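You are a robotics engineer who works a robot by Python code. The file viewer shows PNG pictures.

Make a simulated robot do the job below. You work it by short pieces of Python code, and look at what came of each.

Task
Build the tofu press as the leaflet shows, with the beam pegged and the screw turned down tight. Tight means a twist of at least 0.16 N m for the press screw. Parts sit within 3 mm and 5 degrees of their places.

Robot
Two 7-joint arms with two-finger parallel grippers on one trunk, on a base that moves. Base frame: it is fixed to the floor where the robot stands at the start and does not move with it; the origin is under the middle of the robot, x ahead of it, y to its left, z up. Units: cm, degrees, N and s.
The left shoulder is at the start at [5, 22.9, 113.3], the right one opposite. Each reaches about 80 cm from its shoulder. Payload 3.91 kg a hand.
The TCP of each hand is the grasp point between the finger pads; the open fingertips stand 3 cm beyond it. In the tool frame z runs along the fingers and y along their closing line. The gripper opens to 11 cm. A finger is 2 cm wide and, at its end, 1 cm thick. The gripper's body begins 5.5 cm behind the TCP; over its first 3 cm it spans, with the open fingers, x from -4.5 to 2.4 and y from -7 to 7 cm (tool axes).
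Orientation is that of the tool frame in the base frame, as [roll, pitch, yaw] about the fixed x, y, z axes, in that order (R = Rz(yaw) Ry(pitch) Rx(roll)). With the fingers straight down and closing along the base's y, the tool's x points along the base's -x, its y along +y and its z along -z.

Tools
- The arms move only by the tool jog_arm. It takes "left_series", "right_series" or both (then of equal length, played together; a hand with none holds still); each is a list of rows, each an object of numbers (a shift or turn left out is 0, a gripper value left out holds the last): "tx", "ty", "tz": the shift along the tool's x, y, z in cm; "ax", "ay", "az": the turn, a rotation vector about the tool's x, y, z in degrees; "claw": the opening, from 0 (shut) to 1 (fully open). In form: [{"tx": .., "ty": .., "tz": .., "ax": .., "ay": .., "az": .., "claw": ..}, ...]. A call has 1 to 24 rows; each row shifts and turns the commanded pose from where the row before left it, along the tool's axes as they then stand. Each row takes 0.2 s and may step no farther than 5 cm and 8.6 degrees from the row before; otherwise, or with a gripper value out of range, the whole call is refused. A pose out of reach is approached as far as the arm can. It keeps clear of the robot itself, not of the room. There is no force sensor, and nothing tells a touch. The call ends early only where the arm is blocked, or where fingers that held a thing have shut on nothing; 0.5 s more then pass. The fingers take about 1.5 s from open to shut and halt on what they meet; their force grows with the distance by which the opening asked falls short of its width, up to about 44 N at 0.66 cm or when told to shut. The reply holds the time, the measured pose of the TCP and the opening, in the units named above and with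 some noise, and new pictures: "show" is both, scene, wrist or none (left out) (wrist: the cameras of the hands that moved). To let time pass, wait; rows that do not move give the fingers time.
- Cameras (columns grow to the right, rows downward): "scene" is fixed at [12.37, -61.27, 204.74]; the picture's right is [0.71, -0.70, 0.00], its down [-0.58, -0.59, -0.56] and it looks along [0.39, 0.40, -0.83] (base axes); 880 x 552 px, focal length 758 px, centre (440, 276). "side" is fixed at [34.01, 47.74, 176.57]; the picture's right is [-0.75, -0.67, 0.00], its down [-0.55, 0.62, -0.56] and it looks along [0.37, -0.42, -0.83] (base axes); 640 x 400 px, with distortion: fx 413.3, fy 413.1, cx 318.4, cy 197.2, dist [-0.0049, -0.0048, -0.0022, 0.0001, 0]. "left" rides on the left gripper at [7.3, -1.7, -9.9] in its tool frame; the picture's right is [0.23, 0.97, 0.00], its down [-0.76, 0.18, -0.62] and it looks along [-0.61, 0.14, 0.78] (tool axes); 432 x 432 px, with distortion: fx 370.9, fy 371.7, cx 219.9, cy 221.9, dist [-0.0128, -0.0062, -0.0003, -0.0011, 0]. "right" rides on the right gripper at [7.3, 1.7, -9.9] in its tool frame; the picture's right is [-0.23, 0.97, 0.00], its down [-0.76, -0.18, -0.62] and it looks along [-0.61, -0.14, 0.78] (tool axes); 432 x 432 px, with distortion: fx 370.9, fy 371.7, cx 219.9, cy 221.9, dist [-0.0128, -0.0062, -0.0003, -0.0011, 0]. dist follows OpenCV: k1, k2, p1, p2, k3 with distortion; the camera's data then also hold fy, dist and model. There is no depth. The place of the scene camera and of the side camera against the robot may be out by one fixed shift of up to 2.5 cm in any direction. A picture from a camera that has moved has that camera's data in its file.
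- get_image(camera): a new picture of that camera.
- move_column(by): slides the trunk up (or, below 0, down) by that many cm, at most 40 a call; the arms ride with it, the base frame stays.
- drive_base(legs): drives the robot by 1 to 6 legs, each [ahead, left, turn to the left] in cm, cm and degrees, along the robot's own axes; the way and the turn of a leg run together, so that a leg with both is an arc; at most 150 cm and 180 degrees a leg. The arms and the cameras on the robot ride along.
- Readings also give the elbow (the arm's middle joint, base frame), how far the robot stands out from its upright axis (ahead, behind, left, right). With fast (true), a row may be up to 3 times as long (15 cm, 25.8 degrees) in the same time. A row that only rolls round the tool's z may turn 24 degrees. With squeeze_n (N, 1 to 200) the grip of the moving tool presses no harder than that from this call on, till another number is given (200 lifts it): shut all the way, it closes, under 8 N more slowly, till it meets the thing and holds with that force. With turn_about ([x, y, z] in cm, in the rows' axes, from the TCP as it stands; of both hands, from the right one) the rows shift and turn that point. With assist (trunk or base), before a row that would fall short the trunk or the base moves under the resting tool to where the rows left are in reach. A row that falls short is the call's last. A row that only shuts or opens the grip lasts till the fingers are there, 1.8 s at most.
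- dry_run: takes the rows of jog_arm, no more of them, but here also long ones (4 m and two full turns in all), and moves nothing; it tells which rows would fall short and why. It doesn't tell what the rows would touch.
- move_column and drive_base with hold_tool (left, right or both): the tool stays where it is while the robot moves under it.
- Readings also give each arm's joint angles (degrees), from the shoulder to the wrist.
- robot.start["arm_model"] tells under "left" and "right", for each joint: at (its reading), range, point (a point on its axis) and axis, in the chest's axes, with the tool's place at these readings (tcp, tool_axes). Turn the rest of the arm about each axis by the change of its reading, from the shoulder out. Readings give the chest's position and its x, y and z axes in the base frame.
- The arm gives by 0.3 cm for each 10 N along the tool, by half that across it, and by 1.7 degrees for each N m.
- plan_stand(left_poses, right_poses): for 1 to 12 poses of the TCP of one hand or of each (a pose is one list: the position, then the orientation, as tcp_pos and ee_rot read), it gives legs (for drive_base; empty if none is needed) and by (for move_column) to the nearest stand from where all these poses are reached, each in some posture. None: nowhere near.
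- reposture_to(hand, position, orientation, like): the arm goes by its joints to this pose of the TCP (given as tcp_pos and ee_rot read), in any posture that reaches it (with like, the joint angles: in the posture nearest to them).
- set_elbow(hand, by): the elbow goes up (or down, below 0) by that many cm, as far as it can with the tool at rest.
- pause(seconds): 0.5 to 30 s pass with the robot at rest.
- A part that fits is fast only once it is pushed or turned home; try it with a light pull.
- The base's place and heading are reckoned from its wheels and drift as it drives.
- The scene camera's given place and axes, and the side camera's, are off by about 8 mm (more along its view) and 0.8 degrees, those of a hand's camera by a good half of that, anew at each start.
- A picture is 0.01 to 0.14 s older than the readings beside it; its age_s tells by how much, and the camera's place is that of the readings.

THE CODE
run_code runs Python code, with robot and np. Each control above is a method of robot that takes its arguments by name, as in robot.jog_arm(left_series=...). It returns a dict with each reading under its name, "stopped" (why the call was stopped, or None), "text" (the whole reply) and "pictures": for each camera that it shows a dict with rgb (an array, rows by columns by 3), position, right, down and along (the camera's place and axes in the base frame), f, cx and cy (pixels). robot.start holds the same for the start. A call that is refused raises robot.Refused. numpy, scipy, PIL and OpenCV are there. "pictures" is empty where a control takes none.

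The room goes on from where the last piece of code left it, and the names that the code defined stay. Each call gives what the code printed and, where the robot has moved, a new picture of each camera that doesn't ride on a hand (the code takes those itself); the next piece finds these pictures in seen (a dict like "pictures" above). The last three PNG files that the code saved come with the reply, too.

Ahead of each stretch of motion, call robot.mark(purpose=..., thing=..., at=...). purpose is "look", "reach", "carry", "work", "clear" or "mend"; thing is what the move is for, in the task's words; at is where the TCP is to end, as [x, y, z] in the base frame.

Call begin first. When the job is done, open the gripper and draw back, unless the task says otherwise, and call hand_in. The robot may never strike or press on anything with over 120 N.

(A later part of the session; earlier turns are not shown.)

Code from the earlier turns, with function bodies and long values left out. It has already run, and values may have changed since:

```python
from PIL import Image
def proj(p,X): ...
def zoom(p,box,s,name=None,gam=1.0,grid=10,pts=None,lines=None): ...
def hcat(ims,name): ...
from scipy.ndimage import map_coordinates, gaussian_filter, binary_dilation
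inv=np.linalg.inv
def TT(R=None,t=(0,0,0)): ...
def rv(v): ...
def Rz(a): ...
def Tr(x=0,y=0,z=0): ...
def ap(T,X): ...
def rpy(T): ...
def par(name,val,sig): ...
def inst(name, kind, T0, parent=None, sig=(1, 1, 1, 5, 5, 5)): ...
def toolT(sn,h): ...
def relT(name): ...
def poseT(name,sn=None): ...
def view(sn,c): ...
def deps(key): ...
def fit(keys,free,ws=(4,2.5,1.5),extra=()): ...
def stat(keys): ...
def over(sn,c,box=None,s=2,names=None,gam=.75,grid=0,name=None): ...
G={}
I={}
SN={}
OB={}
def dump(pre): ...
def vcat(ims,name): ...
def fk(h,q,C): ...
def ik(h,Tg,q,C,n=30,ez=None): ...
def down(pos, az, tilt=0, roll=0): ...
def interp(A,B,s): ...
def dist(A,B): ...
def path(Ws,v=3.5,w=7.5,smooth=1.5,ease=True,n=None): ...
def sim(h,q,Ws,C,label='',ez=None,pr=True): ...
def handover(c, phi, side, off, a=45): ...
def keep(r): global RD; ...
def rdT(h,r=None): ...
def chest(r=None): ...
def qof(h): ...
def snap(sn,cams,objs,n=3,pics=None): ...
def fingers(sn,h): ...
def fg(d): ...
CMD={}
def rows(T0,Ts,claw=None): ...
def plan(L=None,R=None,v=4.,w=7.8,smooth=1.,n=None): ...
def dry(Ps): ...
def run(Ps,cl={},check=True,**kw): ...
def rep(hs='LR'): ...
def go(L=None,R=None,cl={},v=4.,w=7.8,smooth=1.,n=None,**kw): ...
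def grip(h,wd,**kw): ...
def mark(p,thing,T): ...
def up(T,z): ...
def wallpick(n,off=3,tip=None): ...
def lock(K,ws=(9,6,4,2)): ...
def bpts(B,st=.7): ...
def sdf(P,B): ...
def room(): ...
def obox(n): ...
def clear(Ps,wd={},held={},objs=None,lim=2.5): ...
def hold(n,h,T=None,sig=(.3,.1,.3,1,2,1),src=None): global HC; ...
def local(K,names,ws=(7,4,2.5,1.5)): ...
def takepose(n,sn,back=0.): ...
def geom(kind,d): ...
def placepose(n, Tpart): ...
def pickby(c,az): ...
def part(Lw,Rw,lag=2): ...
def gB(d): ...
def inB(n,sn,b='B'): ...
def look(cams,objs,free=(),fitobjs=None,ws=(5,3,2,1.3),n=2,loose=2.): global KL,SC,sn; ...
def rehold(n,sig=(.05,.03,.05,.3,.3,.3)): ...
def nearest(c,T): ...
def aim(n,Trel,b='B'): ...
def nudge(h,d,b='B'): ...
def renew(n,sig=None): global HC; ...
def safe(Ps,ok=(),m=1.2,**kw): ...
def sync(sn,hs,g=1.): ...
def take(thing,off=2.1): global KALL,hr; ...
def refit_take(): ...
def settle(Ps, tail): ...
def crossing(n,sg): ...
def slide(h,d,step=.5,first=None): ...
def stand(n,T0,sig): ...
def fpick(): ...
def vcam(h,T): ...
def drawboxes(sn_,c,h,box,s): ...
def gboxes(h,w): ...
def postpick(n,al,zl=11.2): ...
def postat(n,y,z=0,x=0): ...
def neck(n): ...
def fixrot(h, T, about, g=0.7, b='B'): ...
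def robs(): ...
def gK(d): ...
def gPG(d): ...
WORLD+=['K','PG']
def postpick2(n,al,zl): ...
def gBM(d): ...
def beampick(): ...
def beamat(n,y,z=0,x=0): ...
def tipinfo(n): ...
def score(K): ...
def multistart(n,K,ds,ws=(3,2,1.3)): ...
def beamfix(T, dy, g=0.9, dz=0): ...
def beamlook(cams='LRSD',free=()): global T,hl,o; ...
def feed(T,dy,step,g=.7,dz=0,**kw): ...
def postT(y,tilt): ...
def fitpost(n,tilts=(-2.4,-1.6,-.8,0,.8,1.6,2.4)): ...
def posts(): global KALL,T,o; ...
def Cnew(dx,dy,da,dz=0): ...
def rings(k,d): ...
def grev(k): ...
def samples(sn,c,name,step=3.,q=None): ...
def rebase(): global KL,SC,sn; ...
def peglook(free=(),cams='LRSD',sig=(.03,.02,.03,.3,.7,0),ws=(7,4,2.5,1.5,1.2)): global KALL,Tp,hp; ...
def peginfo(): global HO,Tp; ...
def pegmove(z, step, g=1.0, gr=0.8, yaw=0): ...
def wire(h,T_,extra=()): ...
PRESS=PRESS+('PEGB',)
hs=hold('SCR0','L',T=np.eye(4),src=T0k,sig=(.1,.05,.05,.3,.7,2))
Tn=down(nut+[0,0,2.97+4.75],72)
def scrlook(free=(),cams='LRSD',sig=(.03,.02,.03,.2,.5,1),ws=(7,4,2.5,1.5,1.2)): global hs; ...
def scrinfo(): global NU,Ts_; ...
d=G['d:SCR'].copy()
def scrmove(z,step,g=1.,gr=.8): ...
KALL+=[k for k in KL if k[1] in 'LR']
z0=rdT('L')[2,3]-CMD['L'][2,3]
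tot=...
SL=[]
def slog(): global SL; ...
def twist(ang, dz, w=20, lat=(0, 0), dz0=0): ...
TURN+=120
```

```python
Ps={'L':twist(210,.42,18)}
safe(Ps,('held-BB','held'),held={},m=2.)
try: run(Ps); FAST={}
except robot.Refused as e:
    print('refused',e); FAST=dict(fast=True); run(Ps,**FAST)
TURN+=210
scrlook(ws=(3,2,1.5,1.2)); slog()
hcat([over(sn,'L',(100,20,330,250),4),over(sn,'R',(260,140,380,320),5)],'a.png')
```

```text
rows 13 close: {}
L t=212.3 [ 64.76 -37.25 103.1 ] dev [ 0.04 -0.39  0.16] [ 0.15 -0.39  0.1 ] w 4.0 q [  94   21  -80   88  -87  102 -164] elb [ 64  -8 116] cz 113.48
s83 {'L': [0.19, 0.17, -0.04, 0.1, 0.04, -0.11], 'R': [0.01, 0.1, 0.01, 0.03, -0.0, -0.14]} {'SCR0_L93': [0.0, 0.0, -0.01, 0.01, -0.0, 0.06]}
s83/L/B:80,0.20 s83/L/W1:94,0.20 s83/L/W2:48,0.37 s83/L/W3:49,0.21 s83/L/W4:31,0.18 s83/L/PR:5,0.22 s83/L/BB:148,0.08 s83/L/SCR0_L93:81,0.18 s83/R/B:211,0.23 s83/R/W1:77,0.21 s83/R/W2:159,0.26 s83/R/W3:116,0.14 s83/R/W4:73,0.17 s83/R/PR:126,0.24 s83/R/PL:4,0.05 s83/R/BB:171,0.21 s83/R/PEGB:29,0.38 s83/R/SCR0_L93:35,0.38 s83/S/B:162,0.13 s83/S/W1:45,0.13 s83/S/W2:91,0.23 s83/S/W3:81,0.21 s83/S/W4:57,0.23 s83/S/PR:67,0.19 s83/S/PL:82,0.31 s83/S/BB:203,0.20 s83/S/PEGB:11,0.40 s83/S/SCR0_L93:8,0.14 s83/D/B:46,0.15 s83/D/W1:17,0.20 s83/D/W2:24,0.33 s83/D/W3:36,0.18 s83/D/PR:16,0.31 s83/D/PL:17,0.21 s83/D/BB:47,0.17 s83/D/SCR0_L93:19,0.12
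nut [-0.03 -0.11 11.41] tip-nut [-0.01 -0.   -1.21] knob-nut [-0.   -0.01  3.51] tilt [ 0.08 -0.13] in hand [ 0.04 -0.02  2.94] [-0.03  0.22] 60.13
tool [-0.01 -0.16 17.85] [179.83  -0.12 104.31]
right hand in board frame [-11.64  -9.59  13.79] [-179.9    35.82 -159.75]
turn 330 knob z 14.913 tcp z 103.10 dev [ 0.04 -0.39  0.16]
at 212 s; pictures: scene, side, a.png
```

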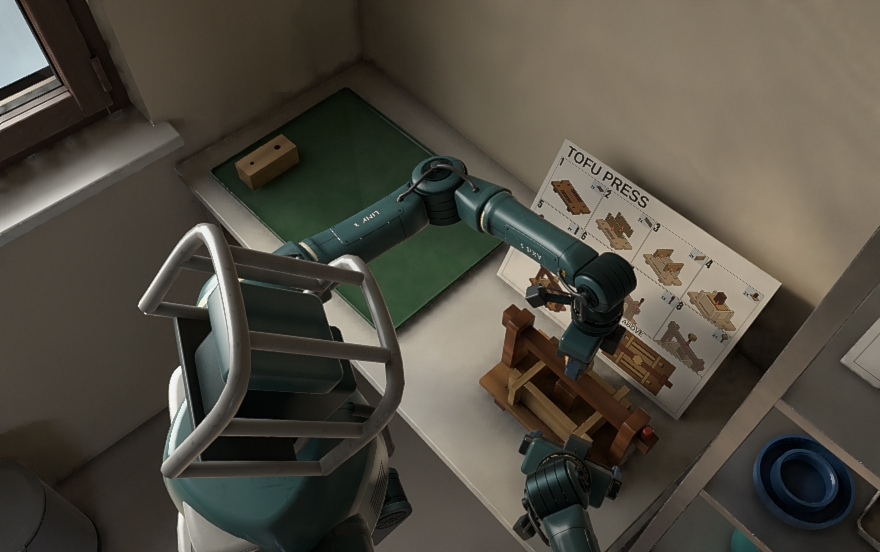

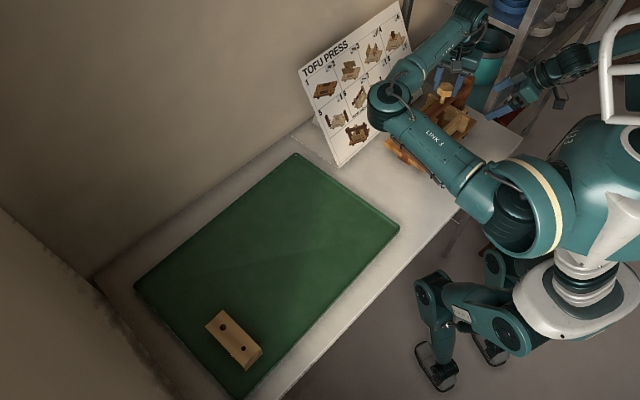

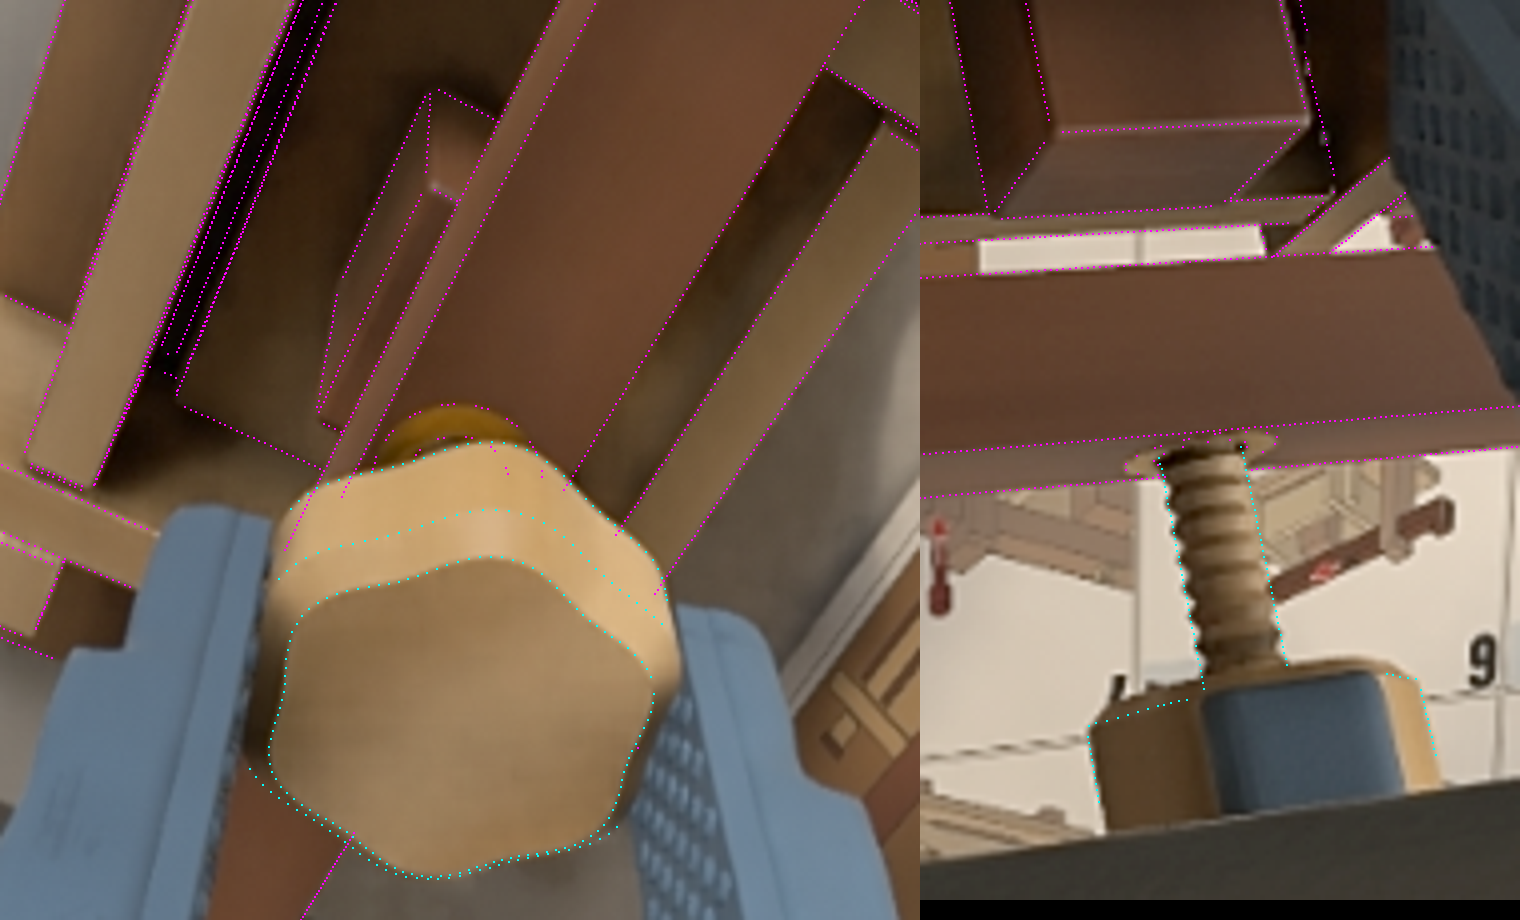

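```python
KALL+=[k for k in KL if k[1] in 'LR']
def freelook(T0=None,free=()):
    global Ts_,TK
    if 'SCRB' in I: renew('SCRB')
    inst('SCRB','SCR',Ts_ if T0 is None else T0,'B',(.08,.08,.1,.5,.5,3))
    look('LRSD',WORLD+['SCRB'],['SCRB']+list(free),PRESS+('SCRB',),ws=(5,3,2,1.5,1.2),n=3)
    Ts_=relT('SCRB'); TK=inv(toolT(sn,'L'))@poseT('SCRB')
    print('screw',Ts_[:3,3],rpy(Ts_),'in hand',TK[:3,3],np.degrees(TK[:2,2]),'flats off by',((rpy(TK)[2]+30)%60-30).round(2)); robs()
grip('L',5.8)
run({'L':twist(-300,0,23.5)})
freelook()
hcat([over(sn,'L',(100,20,330,250),4),over(sn,'R',(260,140,380,320),5)],'a.png')
```

```text
L t=212.8 [ 64.72 -37.04 102.93] dev [ 0.   -0.18 -0.01] [-0.13 -0.04  0.1 ] w 5.82 q [  94   22  -80   88  -87  102 -165] elb [ 65  -7 116] cz 113.47
L t=216.0 [ 64.72 -36.99 102.98] dev [ 0.   -0.13  0.04] [-0.06 -0.37  0.1 ] w 5.82 q [101  22 -90  89 -80  95 135] elb [ 64  -7 119] cz 113.54
s84 {'L': [0.13, 0.01, -0.01, -0.03, 0.02, 0.03], 'R': [0.0, 0.1, 0.01, 0.01, 0.0, -0.14]} {'SCRB': [-0.0, -0.01, 0.02, 0.17, 0.03, -0.03]}
s84/L/B:96,0.43 s84/L/W1:91,0.41 s84/L/W2:98,0.20 s84/L/W3:61,0.37 s84/L/W4:29,0.34 s84/L/PR:20,0.14 s84/L/BB:180,0.13 s84/L/SCRB:107,0.18 s84/R/B:209,0.23 s84/R/W1:77,0.20 s84/R/W2:158,0.27 s84/R/W3:116,0.16 s84/R/W4:71,0.17 s84/R/PR:126,0.24 s84/R/PL:4,0.08 s84/R/BB:172,0.19 s84/R/PEGB:29,0.48 s84/R/SCRB:42,0.28 s84/S/B:161,0.14 s84/S/W1:46,0.22 s84/S/W2:94,0.26 s84/S/W3:79,0.25 s84/S/W4:70,0.26 s84/S/PR:72,0.22 s84/S/PL:80,0.36 s84/S/BB:214,0.17 s84/S/PEGB:10,0.33 s84/S/SCRB:29,0.18 s84/D/B:51,0.16 s84/D/W1:10,0.17 s84/D/W2:19,0.39 s84/D/W3:37,0.22 s84/D/PR:20,0.26 s84/D/PL:25,0.14 s84/D/BB:34,0.20 s84/D/SCRB:9,0.08
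screw [-0.03 -0.14 14.93] [ 0.3  -0.13 44.16] in hand [-0.04 -0.03  2.79] [0.01 0.59] flats off by 0.09
right hand in board frame [-11.62  -9.59  13.78] [-179.92   35.8  -159.76]
at 216 s; pictures: scene, side, a.png
```

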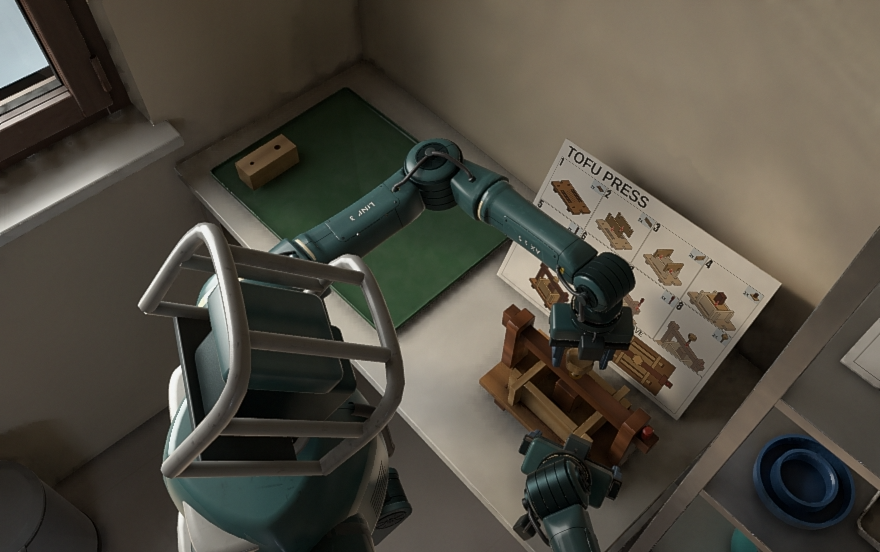

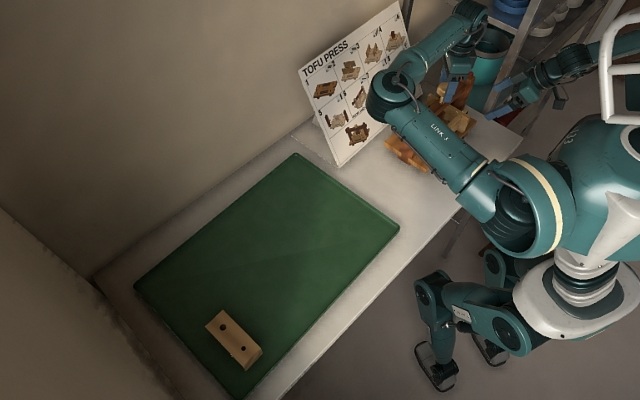

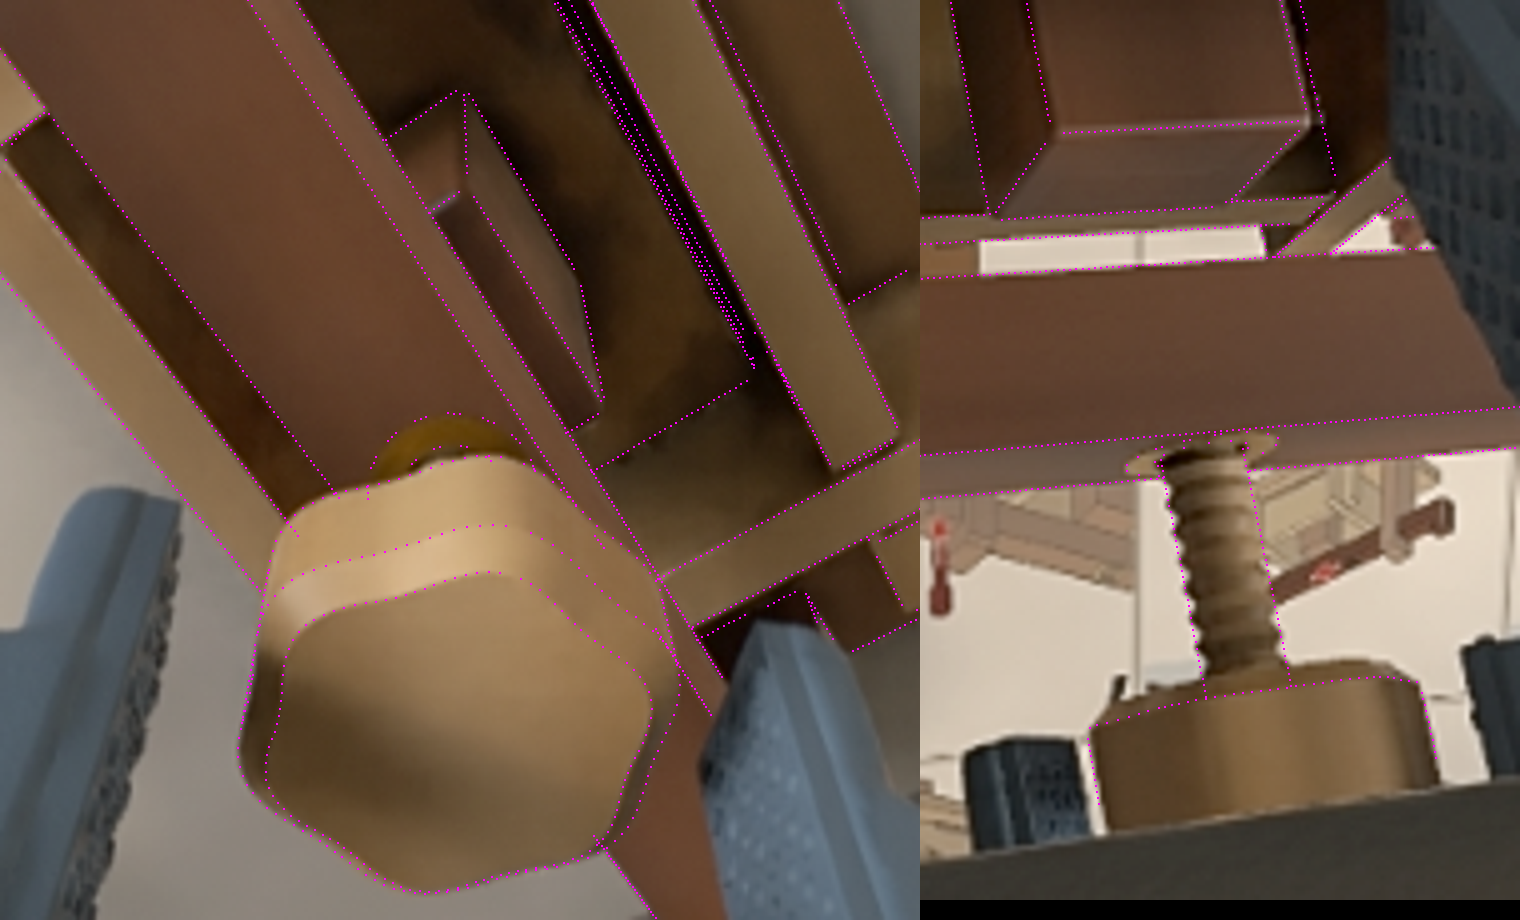

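```python
def stroke(ang=300,back=300,w=20):
    global TURN,Ts_
    assert np.hypot(*TK[:2,3])<.2 and abs((rpy(TK)[2]+30)%60-30)<4,'not centred'
    lat=toolT(sn,'L')[:3,:3]@((TK[:3,3]-[.02,-.01,0])*[1,1,0])*.5; rise=(3.0-TK[2,3])*.8
    grip('L',0); assert 3.8<RD['left_width']<4.15
    Ps={'L':twist(ang,ang/360*.8+.03,w,lat=lat)}; safe(Ps,('fing-BB',),m=2.,wd={'L':5.8}); run(Ps); TURN+=ang
    Ts_=Tr(0,0,-ang/360*.8)@Ts_@Rz(-ang)
    if back:
        grip('L',5.8); run({'L':twist(-back,-rise-.03,23.5)}); freelook(); slog()
for i in range(2): stroke()
hcat([over(sn,'L',(100,20,330,250),4),over(sn,'R',(260,140,380,320),5)],'a.png')
```

```text
L t=217.0 [ 64.84 -36.95 102.99] dev [ 0.12 -0.09  0.05] [-0.33 -0.08  0.1 ] w 4.05 q [101  22 -89  89 -80  95 135] elb [ 64  -7 119] cz 113.54
rows 16 close: {}
L t=220.8 [ 64.81 -37.02 102.29] dev [ 0.12 -0.14  0.05] [ 0.23 -0.27 -0.  ] w 4.05 q [  93   22  -80   89  -87  101 -164] elb [ 64  -8 116] cz 113.52
L t=221.3 [ 64.86 -37.05 102.16] dev [ 0.17 -0.17 -0.08] [-0.15  0.06 -0.  ] w 5.82 q [  93   22  -80   89  -87  101 -165] elb [ 65  -8 115] cz 113.51
L t=224.6 [ 64.78 -36.98 102.57] dev [ 0.09 -0.1   0.13] [-0.21 -0.37  0.1 ] w 5.82 q [101  22 -90  89 -80  94 135] elb [ 64  -7 119] cz 113.47
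s85 {'L': [0.09, -0.02, -0.0, 0.01, -0.03, -0.16], 'R': [0.0, 0.1, 0.01, -0.05, -0.04, -0.17]} {'SCRB': [0.0, -0.02, 0.01, 0.04, -0.06, -0.35]}
s85/L/B:98,0.33 s85/L/W1:92,0.40 s85/L/W2:99,0.21 s85/L/W3:61,0.37 s85/L/W4:26,0.26 s85/L/PR:15,0.24 s85/L/BB:169,0.14 s85/L/SCRB:106,0.16 s85/R/B:208,0.24 s85/R/W1:77,0.21 s85/R/W2:158,0.28 s85/R/W3:115,0.15 s85/R/W4:71,0.22 s85/R/PR:124,0.26 s85/R/PL:4,0.03 s85/R/BB:177,0.22 s85/R/PEGB:27,0.53 s85/R/SCRB:67,0.22 s85/S/B:157,0.15 s85/S/W1:43,0.15 s85/S/W2:95,0.27 s85/S/W3:81,0.21 s85/S/W4:68,0.23 s85/S/PR:67,0.19 s85/S/PL:82,0.41 s85/S/BB:206,0.19 s85/S/PEGB:10,0.51 s85/S/SCRB:25,0.15 s85/D/B:51,0.18 s85/D/W1:10,0.28 s85/D/W2:18,0.37 s85/D/W3:35,0.34 s85/D/PR:16,0.27 s85/D/PL:24,0.11 s85/D/BB:30,0.19 s85/D/SCRB:6,0.13
screw [-0.03 -0.16 14.27] [ -0.04  -0.34 103.81] in hand [ 0.   -0.04  2.98] [-0.14  0.62] flats off by 0.63
right hand in board frame [-11.63  -9.59  13.77] [-179.92   35.79 -159.78]
turn 630 knob z 14.272 tcp z 102.57 dev [ 0.09 -0.1   0.13]
L t=225.6 [ 64.78 -36.97 102.56] dev [ 0.09 -0.09  0.12] [-0.06 -0.37  0.  ] w 4.01 q [101  22 -90  89 -80  94 135] elb [ 64  -7 119] cz 113.47
rows 16 close: {'Lfing-BB': (2.22, 13)}
L t=229.3 [ 64.8  -37.03 101.86] dev [ 0.13 -0.16  0.12] [ 0.13 -0.29  0.1 ] w 4.01 q [  93   22  -81   89  -87  100 -164] elb [ 65  -7 115] cz 113.49
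L t=229.8 [ 64.93 -37.11 101.59] dev [ 0.26 -0.24 -0.15] [-0.26  0.13  0.1 ] w 5.83 q [  93   22  -81   89  -87  100 -164] elb [ 65  -8 115] cz 113.49
L t=233.0 [ 64.91 -37.07 101.69] dev [ 0.24 -0.2  -0.1 ] [-0.05 -0.09  0.5 ] w 5.83 q [ 99  22 -89  89 -82  95 135] elb [ 64  -7 118] cz 113.49
s86 {'L': [0.04, -0.03, -0.07, 0.05, -0.05, 0.01], 'R': [-0.01, 0.1, 0.0, -0.06, -0.06, -0.13]} {'SCRB': [-0.0, 0.04, -0.01, -0.04, -0.04, 0.16]}
s86/L/B:106,0.29 s86/L/W1:96,0.36 s86/L/W2:97,0.21 s86/L/W3:65,0.43 s86/L/W4:29,0.31 s86/L/PR:9,0.08 s86/L/BB:165,0.15 s86/L/SCRB:105,0.13 s86/R/B:210,0.23 s86/R/W1:78,0.20 s86/R/W2:155,0.23 s86/R/W3:117,0.15 s86/R/W4:68,0.21 s86/R/PR:126,0.28 s86/R/PL:4,0.08 s86/R/BB:177,0.21 s86/R/PEGB:33,0.38 s86/R/SCRB:70,0.18 s86/S/B:160,0.15 s86/S/W1:42,0.22 s86/S/W2:93,0.27 s86/S/W3:81,0.24 s86/S/W4:70,0.24 s86/S/PR:70,0.20 s86/S/PL:82,0.29 s86/S/BB:205,0.19 s86/S/PEGB:9,0.50 s86/S/SCRB:21,0.13 s86/D/B:48,0.13 s86/D/W1:11,0.22 s86/D/W2:20,0.37 s86/D/W3:31,0.20 s86/D/PR:16,0.34 s86/D/PL:21,0.13 s86/D/BB:35,0.20 s86/D/SCRB:8,0.24
screw [-0.04 -0.12 13.6 ] [ -0.29  -0.09 163.97] in hand [ 0.03 -0.08  2.91] [-0.38  0.33] flats off by 0.57
right hand in board frame [-11.62  -9.59  13.78] [-179.89   35.77 -159.76]
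turn 930 knob z 13.599 tcp z 101.69 dev [ 0.24 -0.2  -0.1 ]
at 233 s; pictures: scene, side, a.png
```

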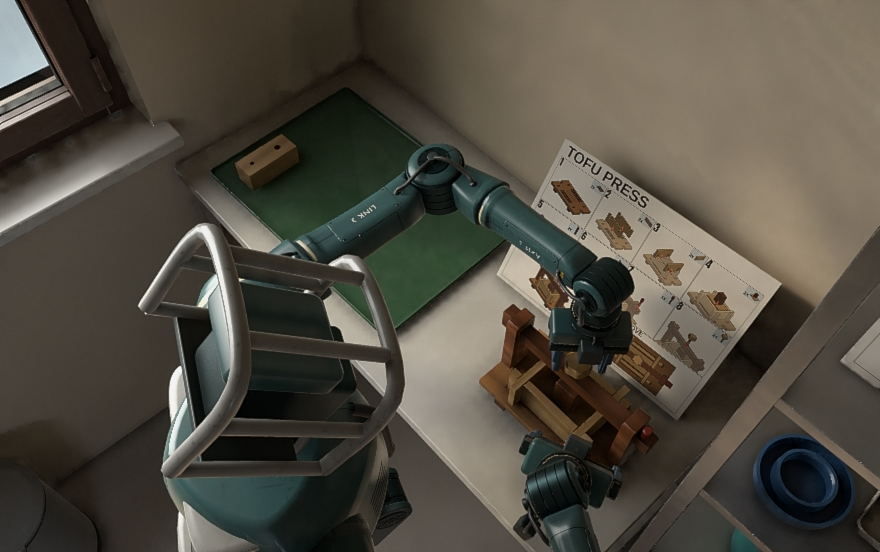

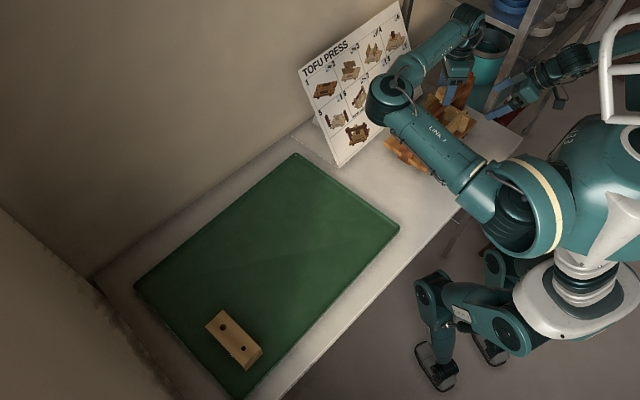

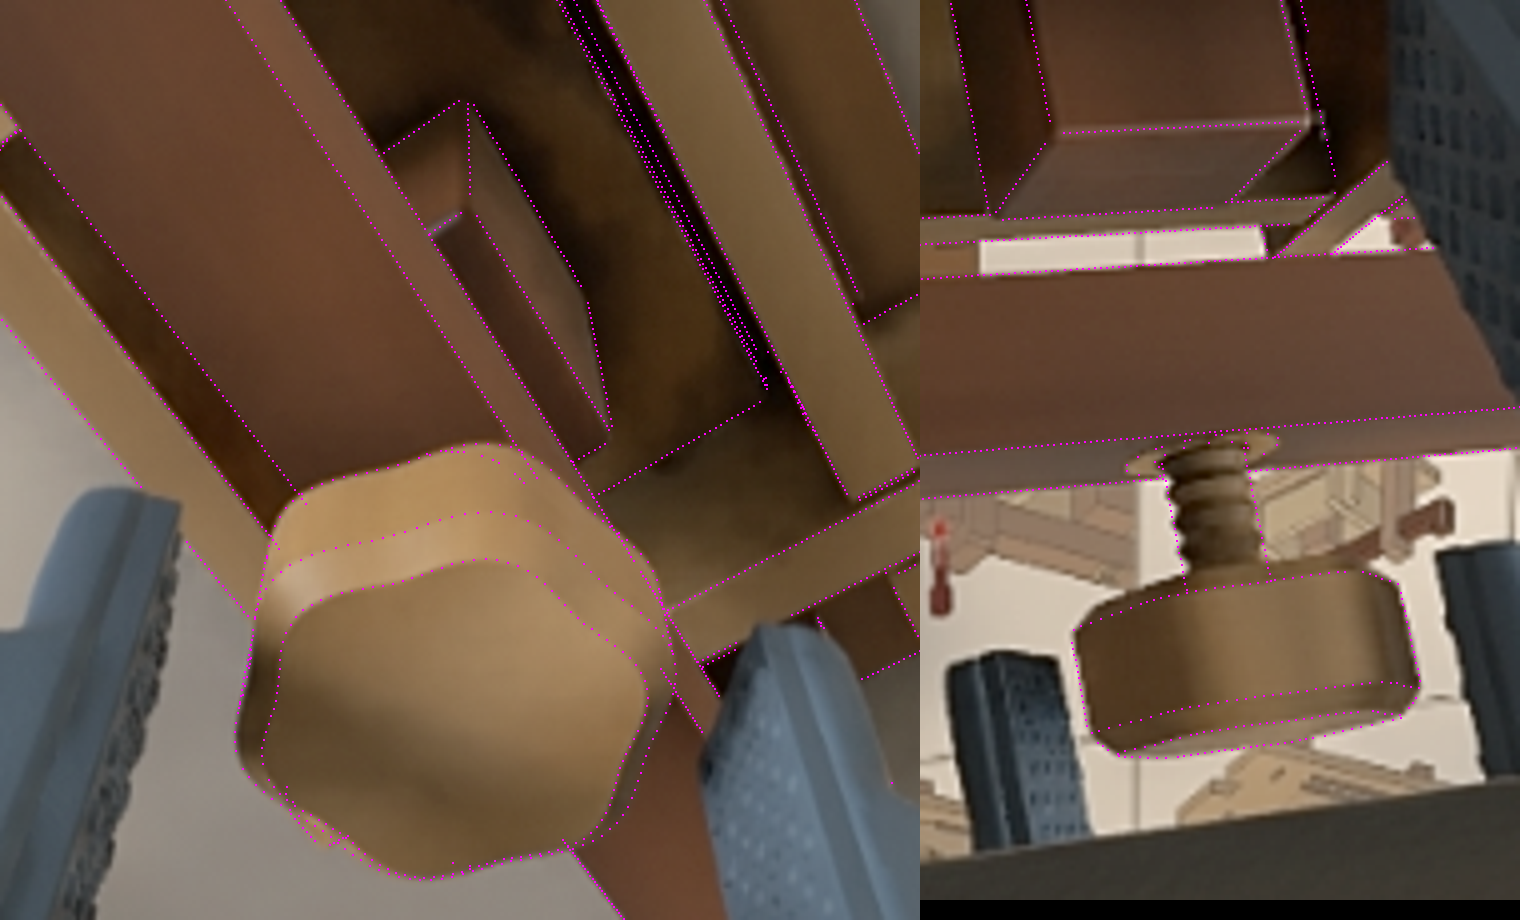

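```python
import io,contextlib
def quiet(f,*a,**k):
    b=io.StringIO()
    try:
        with contextlib.redirect_stdout(b): return f(*a,**k)
    finally: print('\n'.join(l for l in b.getvalue().split('\n') if '/S/' not in l))
KALL+=[k for k in KL if k[1] in 'LR']
quiet(stroke)
TK[2,3]-=.2
quiet(stroke)
hcat([over(sn,'L',(100,20,330,250),4),over(sn,'R',(260,140,380,320),5),zoom(view(sn,'R'),(260,140,380,320),5,None,.7,0)],'a.png')
```

```text
L t=234.0 [ 64.91 -37.05 101.69] dev [ 0.24 -0.18 -0.1 ] [-0.12 -0.02  0.1 ] w 4.04 q [ 99  22 -89  89 -82  95 135] elb [ 64  -7 118] cz 113.49
rows 16 close: {'Lfing-BB': (1.57, 13)}
L t=237.6 [ 64.81 -37.08 100.98] dev [ 0.16 -0.24 -0.11] [ 0.13 -0.29  0.1 ] w 4.04 q [  92   22  -81   89  -88  100 -164] elb [ 64  -7 115] cz 113.53
L t=238.1 [ 64.83 -36.91 100.96] dev [ 0.18 -0.07 -0.13] [-0.26  0.13 -0.  ] w 5.8 q [  92   22  -81   89  -88  100 -164] elb [ 65  -7 115] cz 113.53
L t=241.3 [ 64.78 -37.16 101.17] dev [ 0.13 -0.32 -0.02] [ 0.02 -0.02  0.4 ] w 5.8 q [ 98  22 -88  89 -83  94 135] elb [ 65  -7 118] cz 113.5
s87 {'L': [0.16, -0.02, -0.03, 0.04, 0.03, -0.22], 'R': [-0.0, 0.11, 0.0, -0.01, 0.04, -0.13]} {'SCRB': [0.0, 0.05, -0.0, -0.13, -0.06, -0.14]}
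screw [-0.04 -0.07 12.93] [  -0.09    0.16 -136.17] in hand [ 0.05 -0.14  2.95] [-0.19  0.03] flats off by 0.9
right hand in board frame [-11.63  -9.59  13.78] [-179.9    35.81 -159.77]
turn 1230 knob z 12.931 tcp z 101.17 dev [ 0.13 -0.32 -0.02]

L t=242.4 [ 64.76 -37.15 101.17] dev [ 0.11 -0.31 -0.02] [ 0.09 -0.1   0.3 ] w 4.05 q [ 98  22 -88  89 -83  95 135] elb [ 65  -7 118] cz 113.5
rows 16 close: {'Lfing-BB': (0.97, 13)}
L t=246.2 [ 64.79 -37.09 100.51] dev [ 0.17 -0.3   0.02] [ 0.11 -0.2   0.1 ] w 4.05 q [  92   22  -82   89  -88   99 -164] elb [ 65  -8 115] cz 113.53
L t=246.7 [ 64.85 -37.1  100.37] dev [ 0.23 -0.31 -0.12] [-0.26  0.13  0.1 ] w 5.83 q [  92   22  -82   89  -88   99 -164] elb [ 65  -7 115] cz 113.52
L t=250.1 [ 64.79 -37.14 100.7 ] dev [ 0.17 -0.35 -0.02] [ 0.01 -0.31  0.5 ] w 5.83 q [ 98  22 -88  89 -83  94 136] elb [ 65  -7 117] cz 113.01
s88 {'L': [0.18, -0.02, 0.0, 0.07, 0.01, -0.2], 'R': [0.02, 0.09, 0.01, -0.06, 0.0, -0.12]} {'SCRB': [0.01, -0.05, 0.01, -0.08, -0.02, -0.03]}
screw [-0.03 -0.12 12.27] [  0.1    0.08 -76.2 ] in hand [-0.01 -0.07  3.13] [0.   0.19] flats off by 1.05
right hand in board frame [-11.63  -9.6   13.77] [-179.95   35.85 -159.77]
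turn 1530 knob z 12.271 tcp z 100.70 dev [ 0.17 -0.35 -0.02]
at 250 s; pictures: scene, side
```

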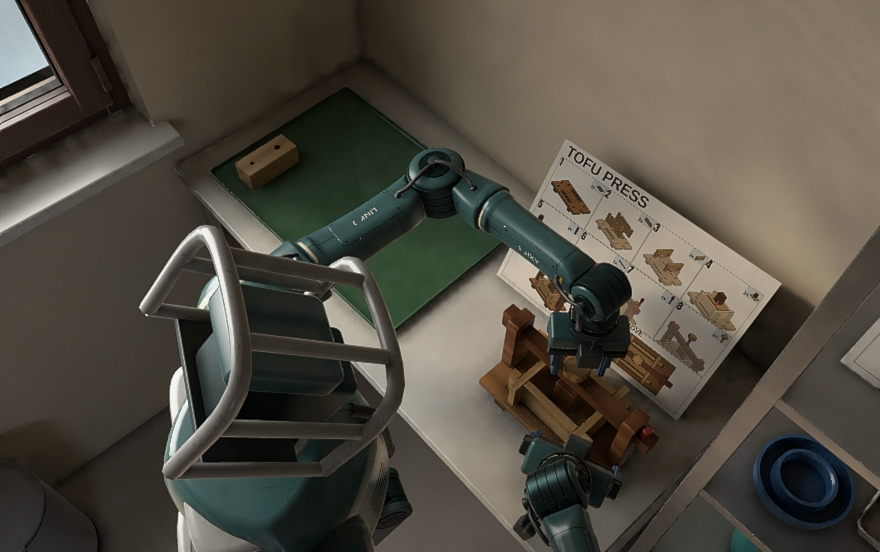

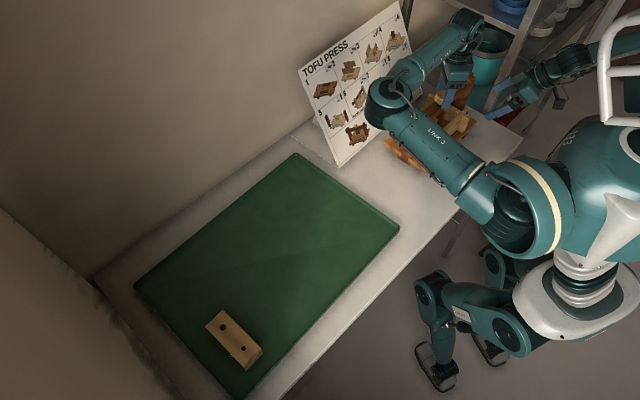

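```python
q=view(sn,'R')
def side(q,y0=-4,y1=4,z0=5.5,z1=14.5,s=100,x=0,lines=()):
    Bw=poseT('B'); o_=ap(inv(Bw),q['position']); e=np.array([-o_[1],o_[0],0]); e/=np.linalg.norm(e)
    ss=np.arange(y0,y1,1/s); z2=np.arange(z1,z0,-1/s); X=np.array([-.03,-.1,0])+ss[None,:,None]*e+z2[:,None,None]*np.array([0,0,1.]); uv=proj(q,ap(Bw,X.reshape(-1,3)))
    V=np.stack([map_coordinates(q['rgb'][...,c].astype(float),[uv[:,1],uv[:,0]],order=3) for c in range(3)],-1).reshape(len(z2),len(ss),3); V=255*(np.clip(V,0,255)/255)**.65
    for z in lines: V[int((z1-z)*s),::5]=[0,255,255]
    return Image.fromarray(V.astype(np.uint8))
hcat([side(q,lines=(7.1,7.55,11.41,11.97)),over(sn,'R',(260,140,380,320),5)],'a.png'); print(RD['text'])
```

```text
t: 250.1
left_tcp_pos: [64.79, -37.14, 100.7]
left_ee_rot: [179.8, -0.1, 42.5]
left_width: 5.83
left_joint angles: [97.7, 22.5, -88.4, 89.3, -83.1, 94.5, 135.8]
left_elbow: [64.53, -7.26, 117.08]
right_tcp_pos: [52.95, -46.04, 99.15]
right_ee_rot: [180.0, 36.0, -162.1]
right_width: 10.97
right_joint angles: [104.9, 46.8, -102.8, 131.0, -109.8, 55.5, -131.5]
right_elbow: [24.14, -73.4, 118.12]
left joints allow a turn about the tool's z of: [300.0, -40.0]
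trunk travel left (down, up): [-35.3, 15.0]
robot x, y, heading: [19.45, -21.84, -26.1]
stands out: [53.7, 29.5, 38.8, 50.6]
chest position: [19.39, -21.56, 113.01]
chest axes: [[0.898, -0.44, 0.0], [0.44, 0.898, 0.0], [0.0, 0.0, 1.0]]
at 250 s; pictures: a.png
```

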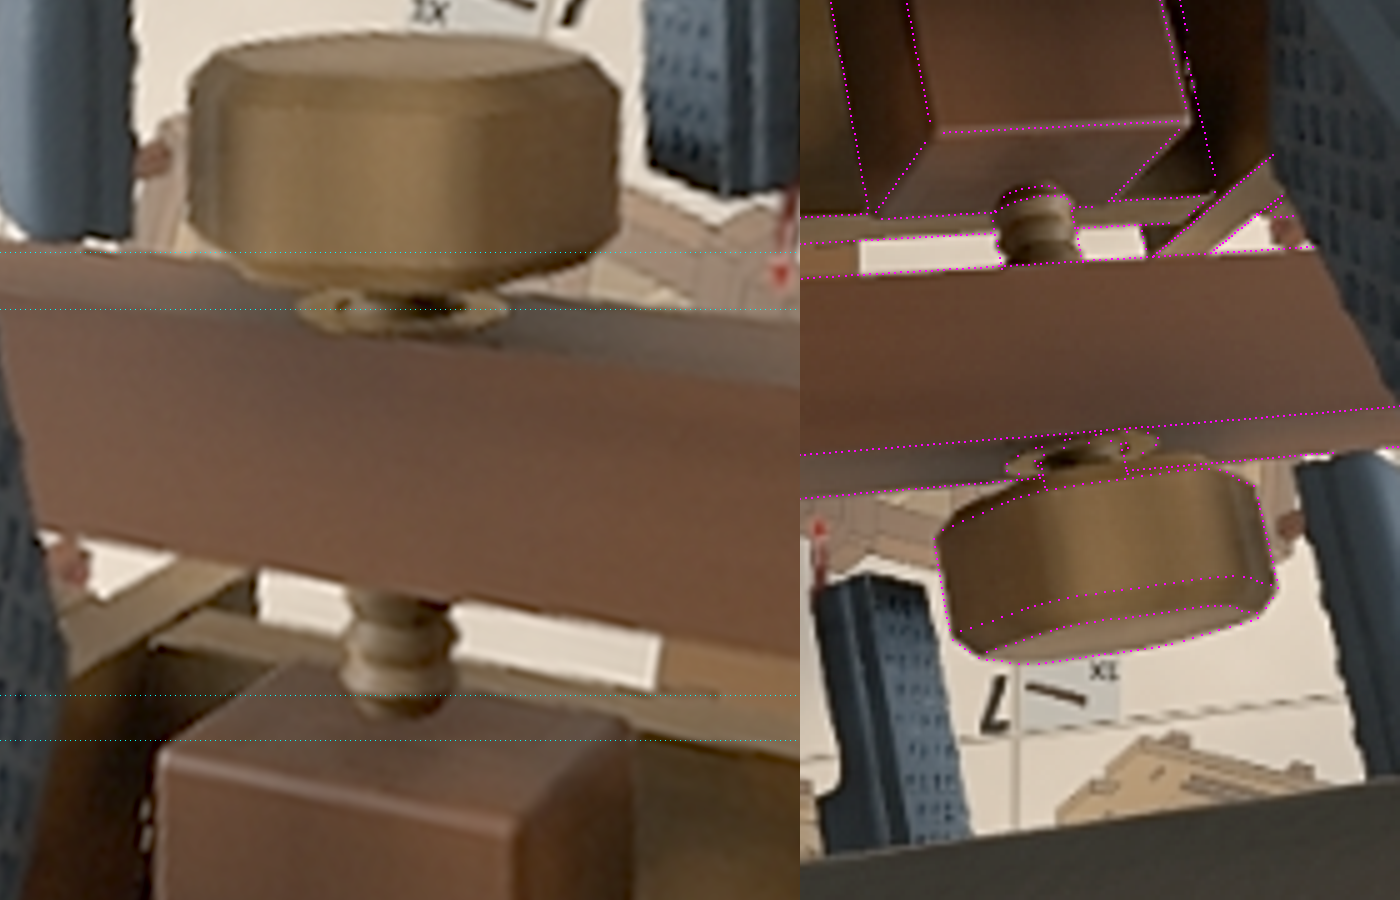

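```python
KALL+=[k for k in KL if k[1] in 'LR']
TL=[]
def tlook():
    global hs,Ts_
    if len(TL): renew('BB',(.08,.1,.1,.3,.3,.3)); renew('PR'); renew('PL'); renew('PEGB')
    hs=rehold(hs,(.05,.03,.06,.3,.5,4))
    with contextlib.redirect_stdout(io.StringIO()): look('LRSD',WORLD+[hs],[hs,'BB','PR','PL','PEGB'],PRESS+(hs,),ws=(5,3,2,1.5,1.2),n=3)
    Bi=inv(poseT('B')); Ts_=Bi@poseT(hs,sn); Tb=relT('BB'); wr=lambda a:(a+180)%360-180; yc=rpy(CMD['L'])[2]
    r=dict(turn=TURN,lag_rd=wr(rpy(rdT('L'))[2]-yc),lag_cam=wr(rpy(SN[sn]['camtool']['L'])[2]-yc),lag_vis=wr(rpy(toolT(sn,'L'))[2]-yc),slip=(rpy(relT(hs))[2]+30)%60-30,w=RD['left_width'],knob=Ts_[2,3],beamz=Tb[2,3],beamyaw=rpy(Tb)[2]+90,Ryaw=rpy(Bi@toolT(sn,'R'))[2],Ry=(Bi@toolT(sn,'R'))[1,3],dz=rdT('L')[2,3]-CMD['L'][2,3])
    TL.append(r); print(' '.join('%s %.2f'%kv for kv in r.items()))
lat=toolT(sn,'L')[:3,:3]@((TK[:3,3]-[.02,-.01,0])*[1,1,0])*.5
grip('L',0,squeeze_n=14)
renew('BB',(.08,.1,.1,.3,.3,.3)); renew('PR'); renew('PL'); renew('PEGB')
hs=hold('SCRB','L',T=np.eye(4),src=TK,sig=(.1,.1,.1,.5,.5,3)); tlook()
run({'L':twist(190,.42,18,lat=lat)}); TURN+=190; tlook()
hcat([side(view(sn,'R'),lines=(7.1,11.41)),over(sn,'L',(100,20,330,250),4)],'a.png')
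```

```text
L t=251.8 [ 64.78 -37.13 100.71] dev [ 0.16 -0.34 -0.01] [ 0.01 -0.31  0.2 ] w 4.07 q [ 98  22 -88  89 -83  94 136] elb [ 65  -7 117] cz 113.01
turn 1530.00 lag_rd 0.20 lag_cam 0.15 lag_vis 0.35 slip 0.78 w 4.07 knob 12.28 beamz 9.02 beamyaw -0.18 Ryaw -159.77 Ry -9.60 dz -0.01
L t=254.8 [ 64.85 -36.98 100.18] dev [ 0.26 -0.21 -0.12] [-0.02  0.07  0.7 ] w 4.07 q [ 93  22 -84  89 -87  98 -54] elb [ 65  -7 115] cz 113.19
turn 1720.00 lag_rd 0.70 lag_cam 0.67 lag_vis 2.73 slip -0.76 w 4.07 knob 11.83 beamz 9.08 beamyaw -1.31 Ryaw -157.94 Ry -9.83 dz -0.12
at 255 s; pictures: scene, side, a.png
```

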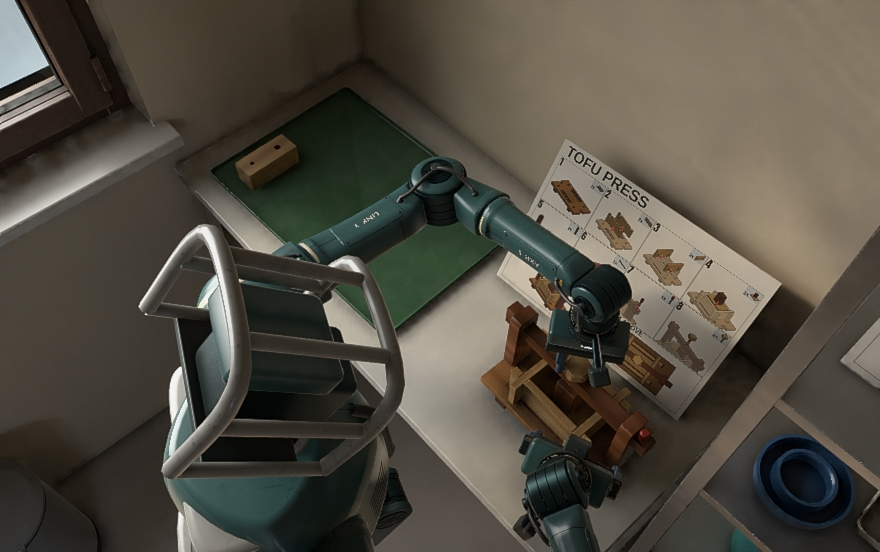

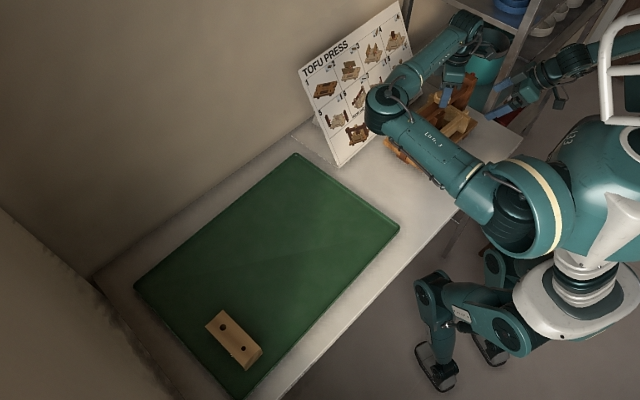

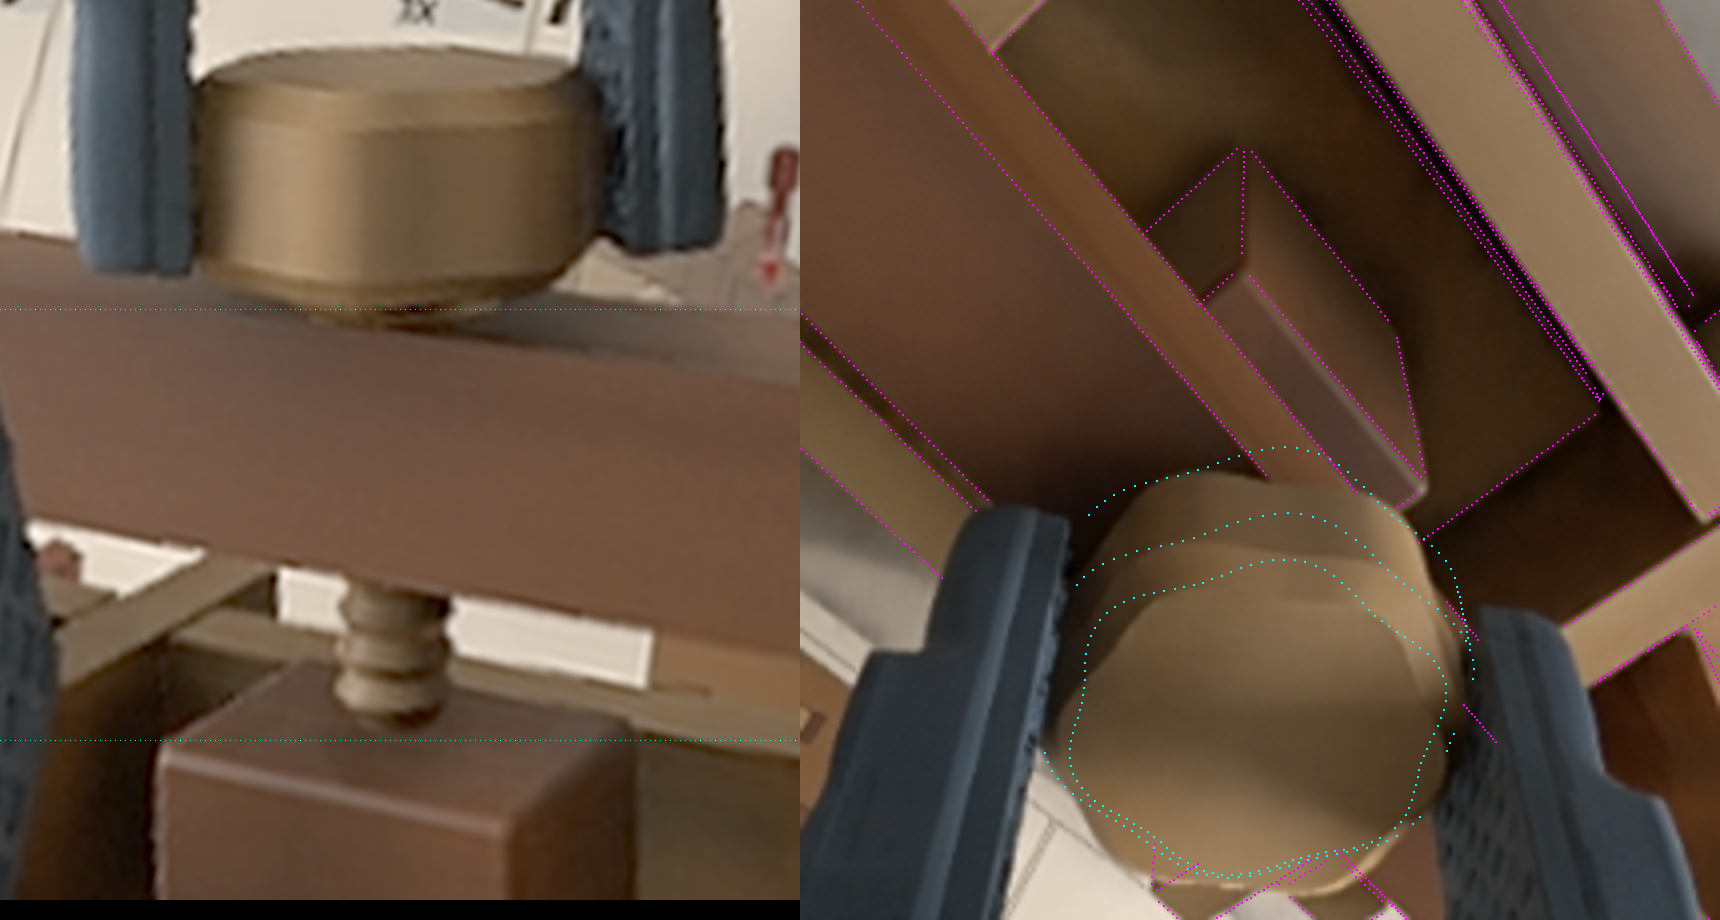

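```python
print(RD['text'])
for k in KL: OB.pop(k,None)
Bold=poseT('B').copy(); snT=sn
renew('B',(.5,.5,.03,.1,.1,5))
for h in 'LR': G['v:%s:%s'%(sn,h)]=G['v:s88:%s'%h].copy()*(h=='R')
for n in ('BB','PR','PL','PEGB'): G['p:'+n][:]=0
stand('BB',Tr(-.03,-.1,9.12)@Rz(-90.3),(.1,.15,.15,.5,.5,1)); stand('PR',postT(-11.92,0),(.15,.1,.15,1,1,1)); stand('PL',postT(11.92,0),(.15,.1,.15,1,1,1)); stand('PEGB',Tr(-.1,-13.92,11.52),(.2,.15,.15,1,1,0))
SN[sn]['objs']=WORLD+[hs]
G['p:B'][5]=-2.2
K=[(sn,c,n) for c in 'LRSD' for n in PRESS]
fit([k for k in K if k[1]!='L'],['p:B'],(6,4,2.5,1.5)); print(G['p:B'])
fit(K,['p:B','v:%s:L'%sn,'v:%s:R'%sn]+['p:'+n for n in ('BB','PR','PL','PEGB')],(6,4,2.5,1.5,1.2)); print(stat(K)); print(G['p:B'],G['v:%s:L'%sn],G['v:%s:R'%sn])
for n in ('BB','PL','PR','PEGB'): inB(n,sn)
SN[sn]['objs']=WORLD+['SCRT']; best=None
for a in range(0,60,10):
    inst('SCRT','SCR',Tr(-.03,-.1,12.17)@Rz(a),'B',(.1,.1,.2,.5,.5,10)); KS=[(sn,c,'SCRT') for c in 'LR']; fit(KS,['p:SCRT'],(5,3,2,1.3)); s_=score(KS)
    if best is None or s_>best[0]: best=(s_,relT('SCRT'))
inst('SCRT','SCR',best[1],'B',(.1,.1,.2,.5,.5,10)); fit(KS,['p:SCRT'],(1.3,)); Ts_=inB('SCRT',sn); print(stat(KS)); TK=inv(toolT(sn,'L'))@poseT('SCRT'); print(TK[:3,3],rpy(TK))
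hcat([over(sn,'L',(0,0,432,432),2),over(sn,'R',(0,0,432,432),2)],'a.png')
hcat([side(view('s88','R'),lines=(7.1,11.41)),side(view(sn,'R'),lines=(7.1,11.41))],'b.png')
```

```text
t: 254.8
left_tcp_pos: [64.85, -36.98, 100.18]
left_ee_rot: [-180.0, -0.2, -147.3]
left_width: 4.07
left_joint angles: [93.4, 22.3, -83.7, 89.3, -86.7, 97.5, -53.9]
left_elbow: [64.54, -7.22, 115.11]
right_tcp_pos: [52.95, -46.04, 99.15]
right_ee_rot: [180.0, 36.0, -162.1]
right_width: 10.97
right_joint angles: [104.7, 46.8, -102.9, 131.0, -110.2, 55.4, -131.3]
right_elbow: [24.25, -73.21, 118.67]
left joints allow a turn about the tool's z of: [110.0, -230.0]
trunk travel left (down, up): [-35.3, 15.0]
robot x, y, heading: [19.45, -21.84, -26.1]
stands out: [53.7, 29.5, 39.0, 50.6]
chest position: [19.35, -21.63, 113.19]
chest axes: [[0.898, -0.44, 0.0001], [0.44, 0.898, 0.0], [-0.0001, 0.0, 1.0]]
[ 0.08 -0.07 -0.04  0.04 -0.03 -2.19]
s90/L/B:114,0.23 s90/L/W1:82,0.15 s90/L/W2:59,0.18 s90/L/W3:51,0.44 s90/L/W4:73,0.23 s90/L/PL:86,0.08 s90/L/BB:142,0.11 s90/R/B:189,0.24 s90/R/W1:101,0.17 s90/R/W2:151,0.29 s90/R/W3:115,0.19 s90/R/W4:78,0.22 s90/R/PR:126,0.28 s90/R/BB:155,0.20 s90/R/PEGB:35,0.24 s90/S/B:155,0.14 s90/S/W1:30,0.21 s90/S/W2:92,0.19 s90/S/W3:84,0.22 s90/S/W4:65,0.24 s90/S/PL:83,0.18 s90/S/PR:75,0.20 s90/S/BB:187,0.20 s90/S/PEGB:12,0.14 s90/D/B:60,0.20 s90/D/W1:14,0.16 s90/D/W2:31,0.19 s90/D/W3:34,0.22 s90/D/PL:13,0.19 s90/D/PR:20,0.45 s90/D/BB:47,0.18 s90/D/PEGB:1,0.27
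[ 0.05 -0.1  -0.01  0.    0.05 -2.17] [-0.05  0.06 -0.05 -0.02 -0.07 -0.05] [ 0.01  0.09  0.03 -0.01  0.   -0.04]
BB in board frame [-0.01 -0.06  9.06] [ -0.29   0.03 -91.14]
PL in board frame [-0.01 11.9  -2.71] [-0.17  0.93 -0.85]
PR in board frame [ -0.04 -11.91  -2.75] [-0.13 -0.8  -0.19]
PEGB in board frame [ -0.24 -13.88  11.45] [0.11 0.04 0.  ]
SCRT in board frame [ 0.   -0.04 12.1 ] [ 0.19  0.38 12.61]
s90/L/SCRT:100,0.15 s90/R/SCRT:61,0.14
[-0.19 -0.01  2.87] [-179.72   -0.23 -155.54]
at 255 s; pictures: a.png, b.png
```

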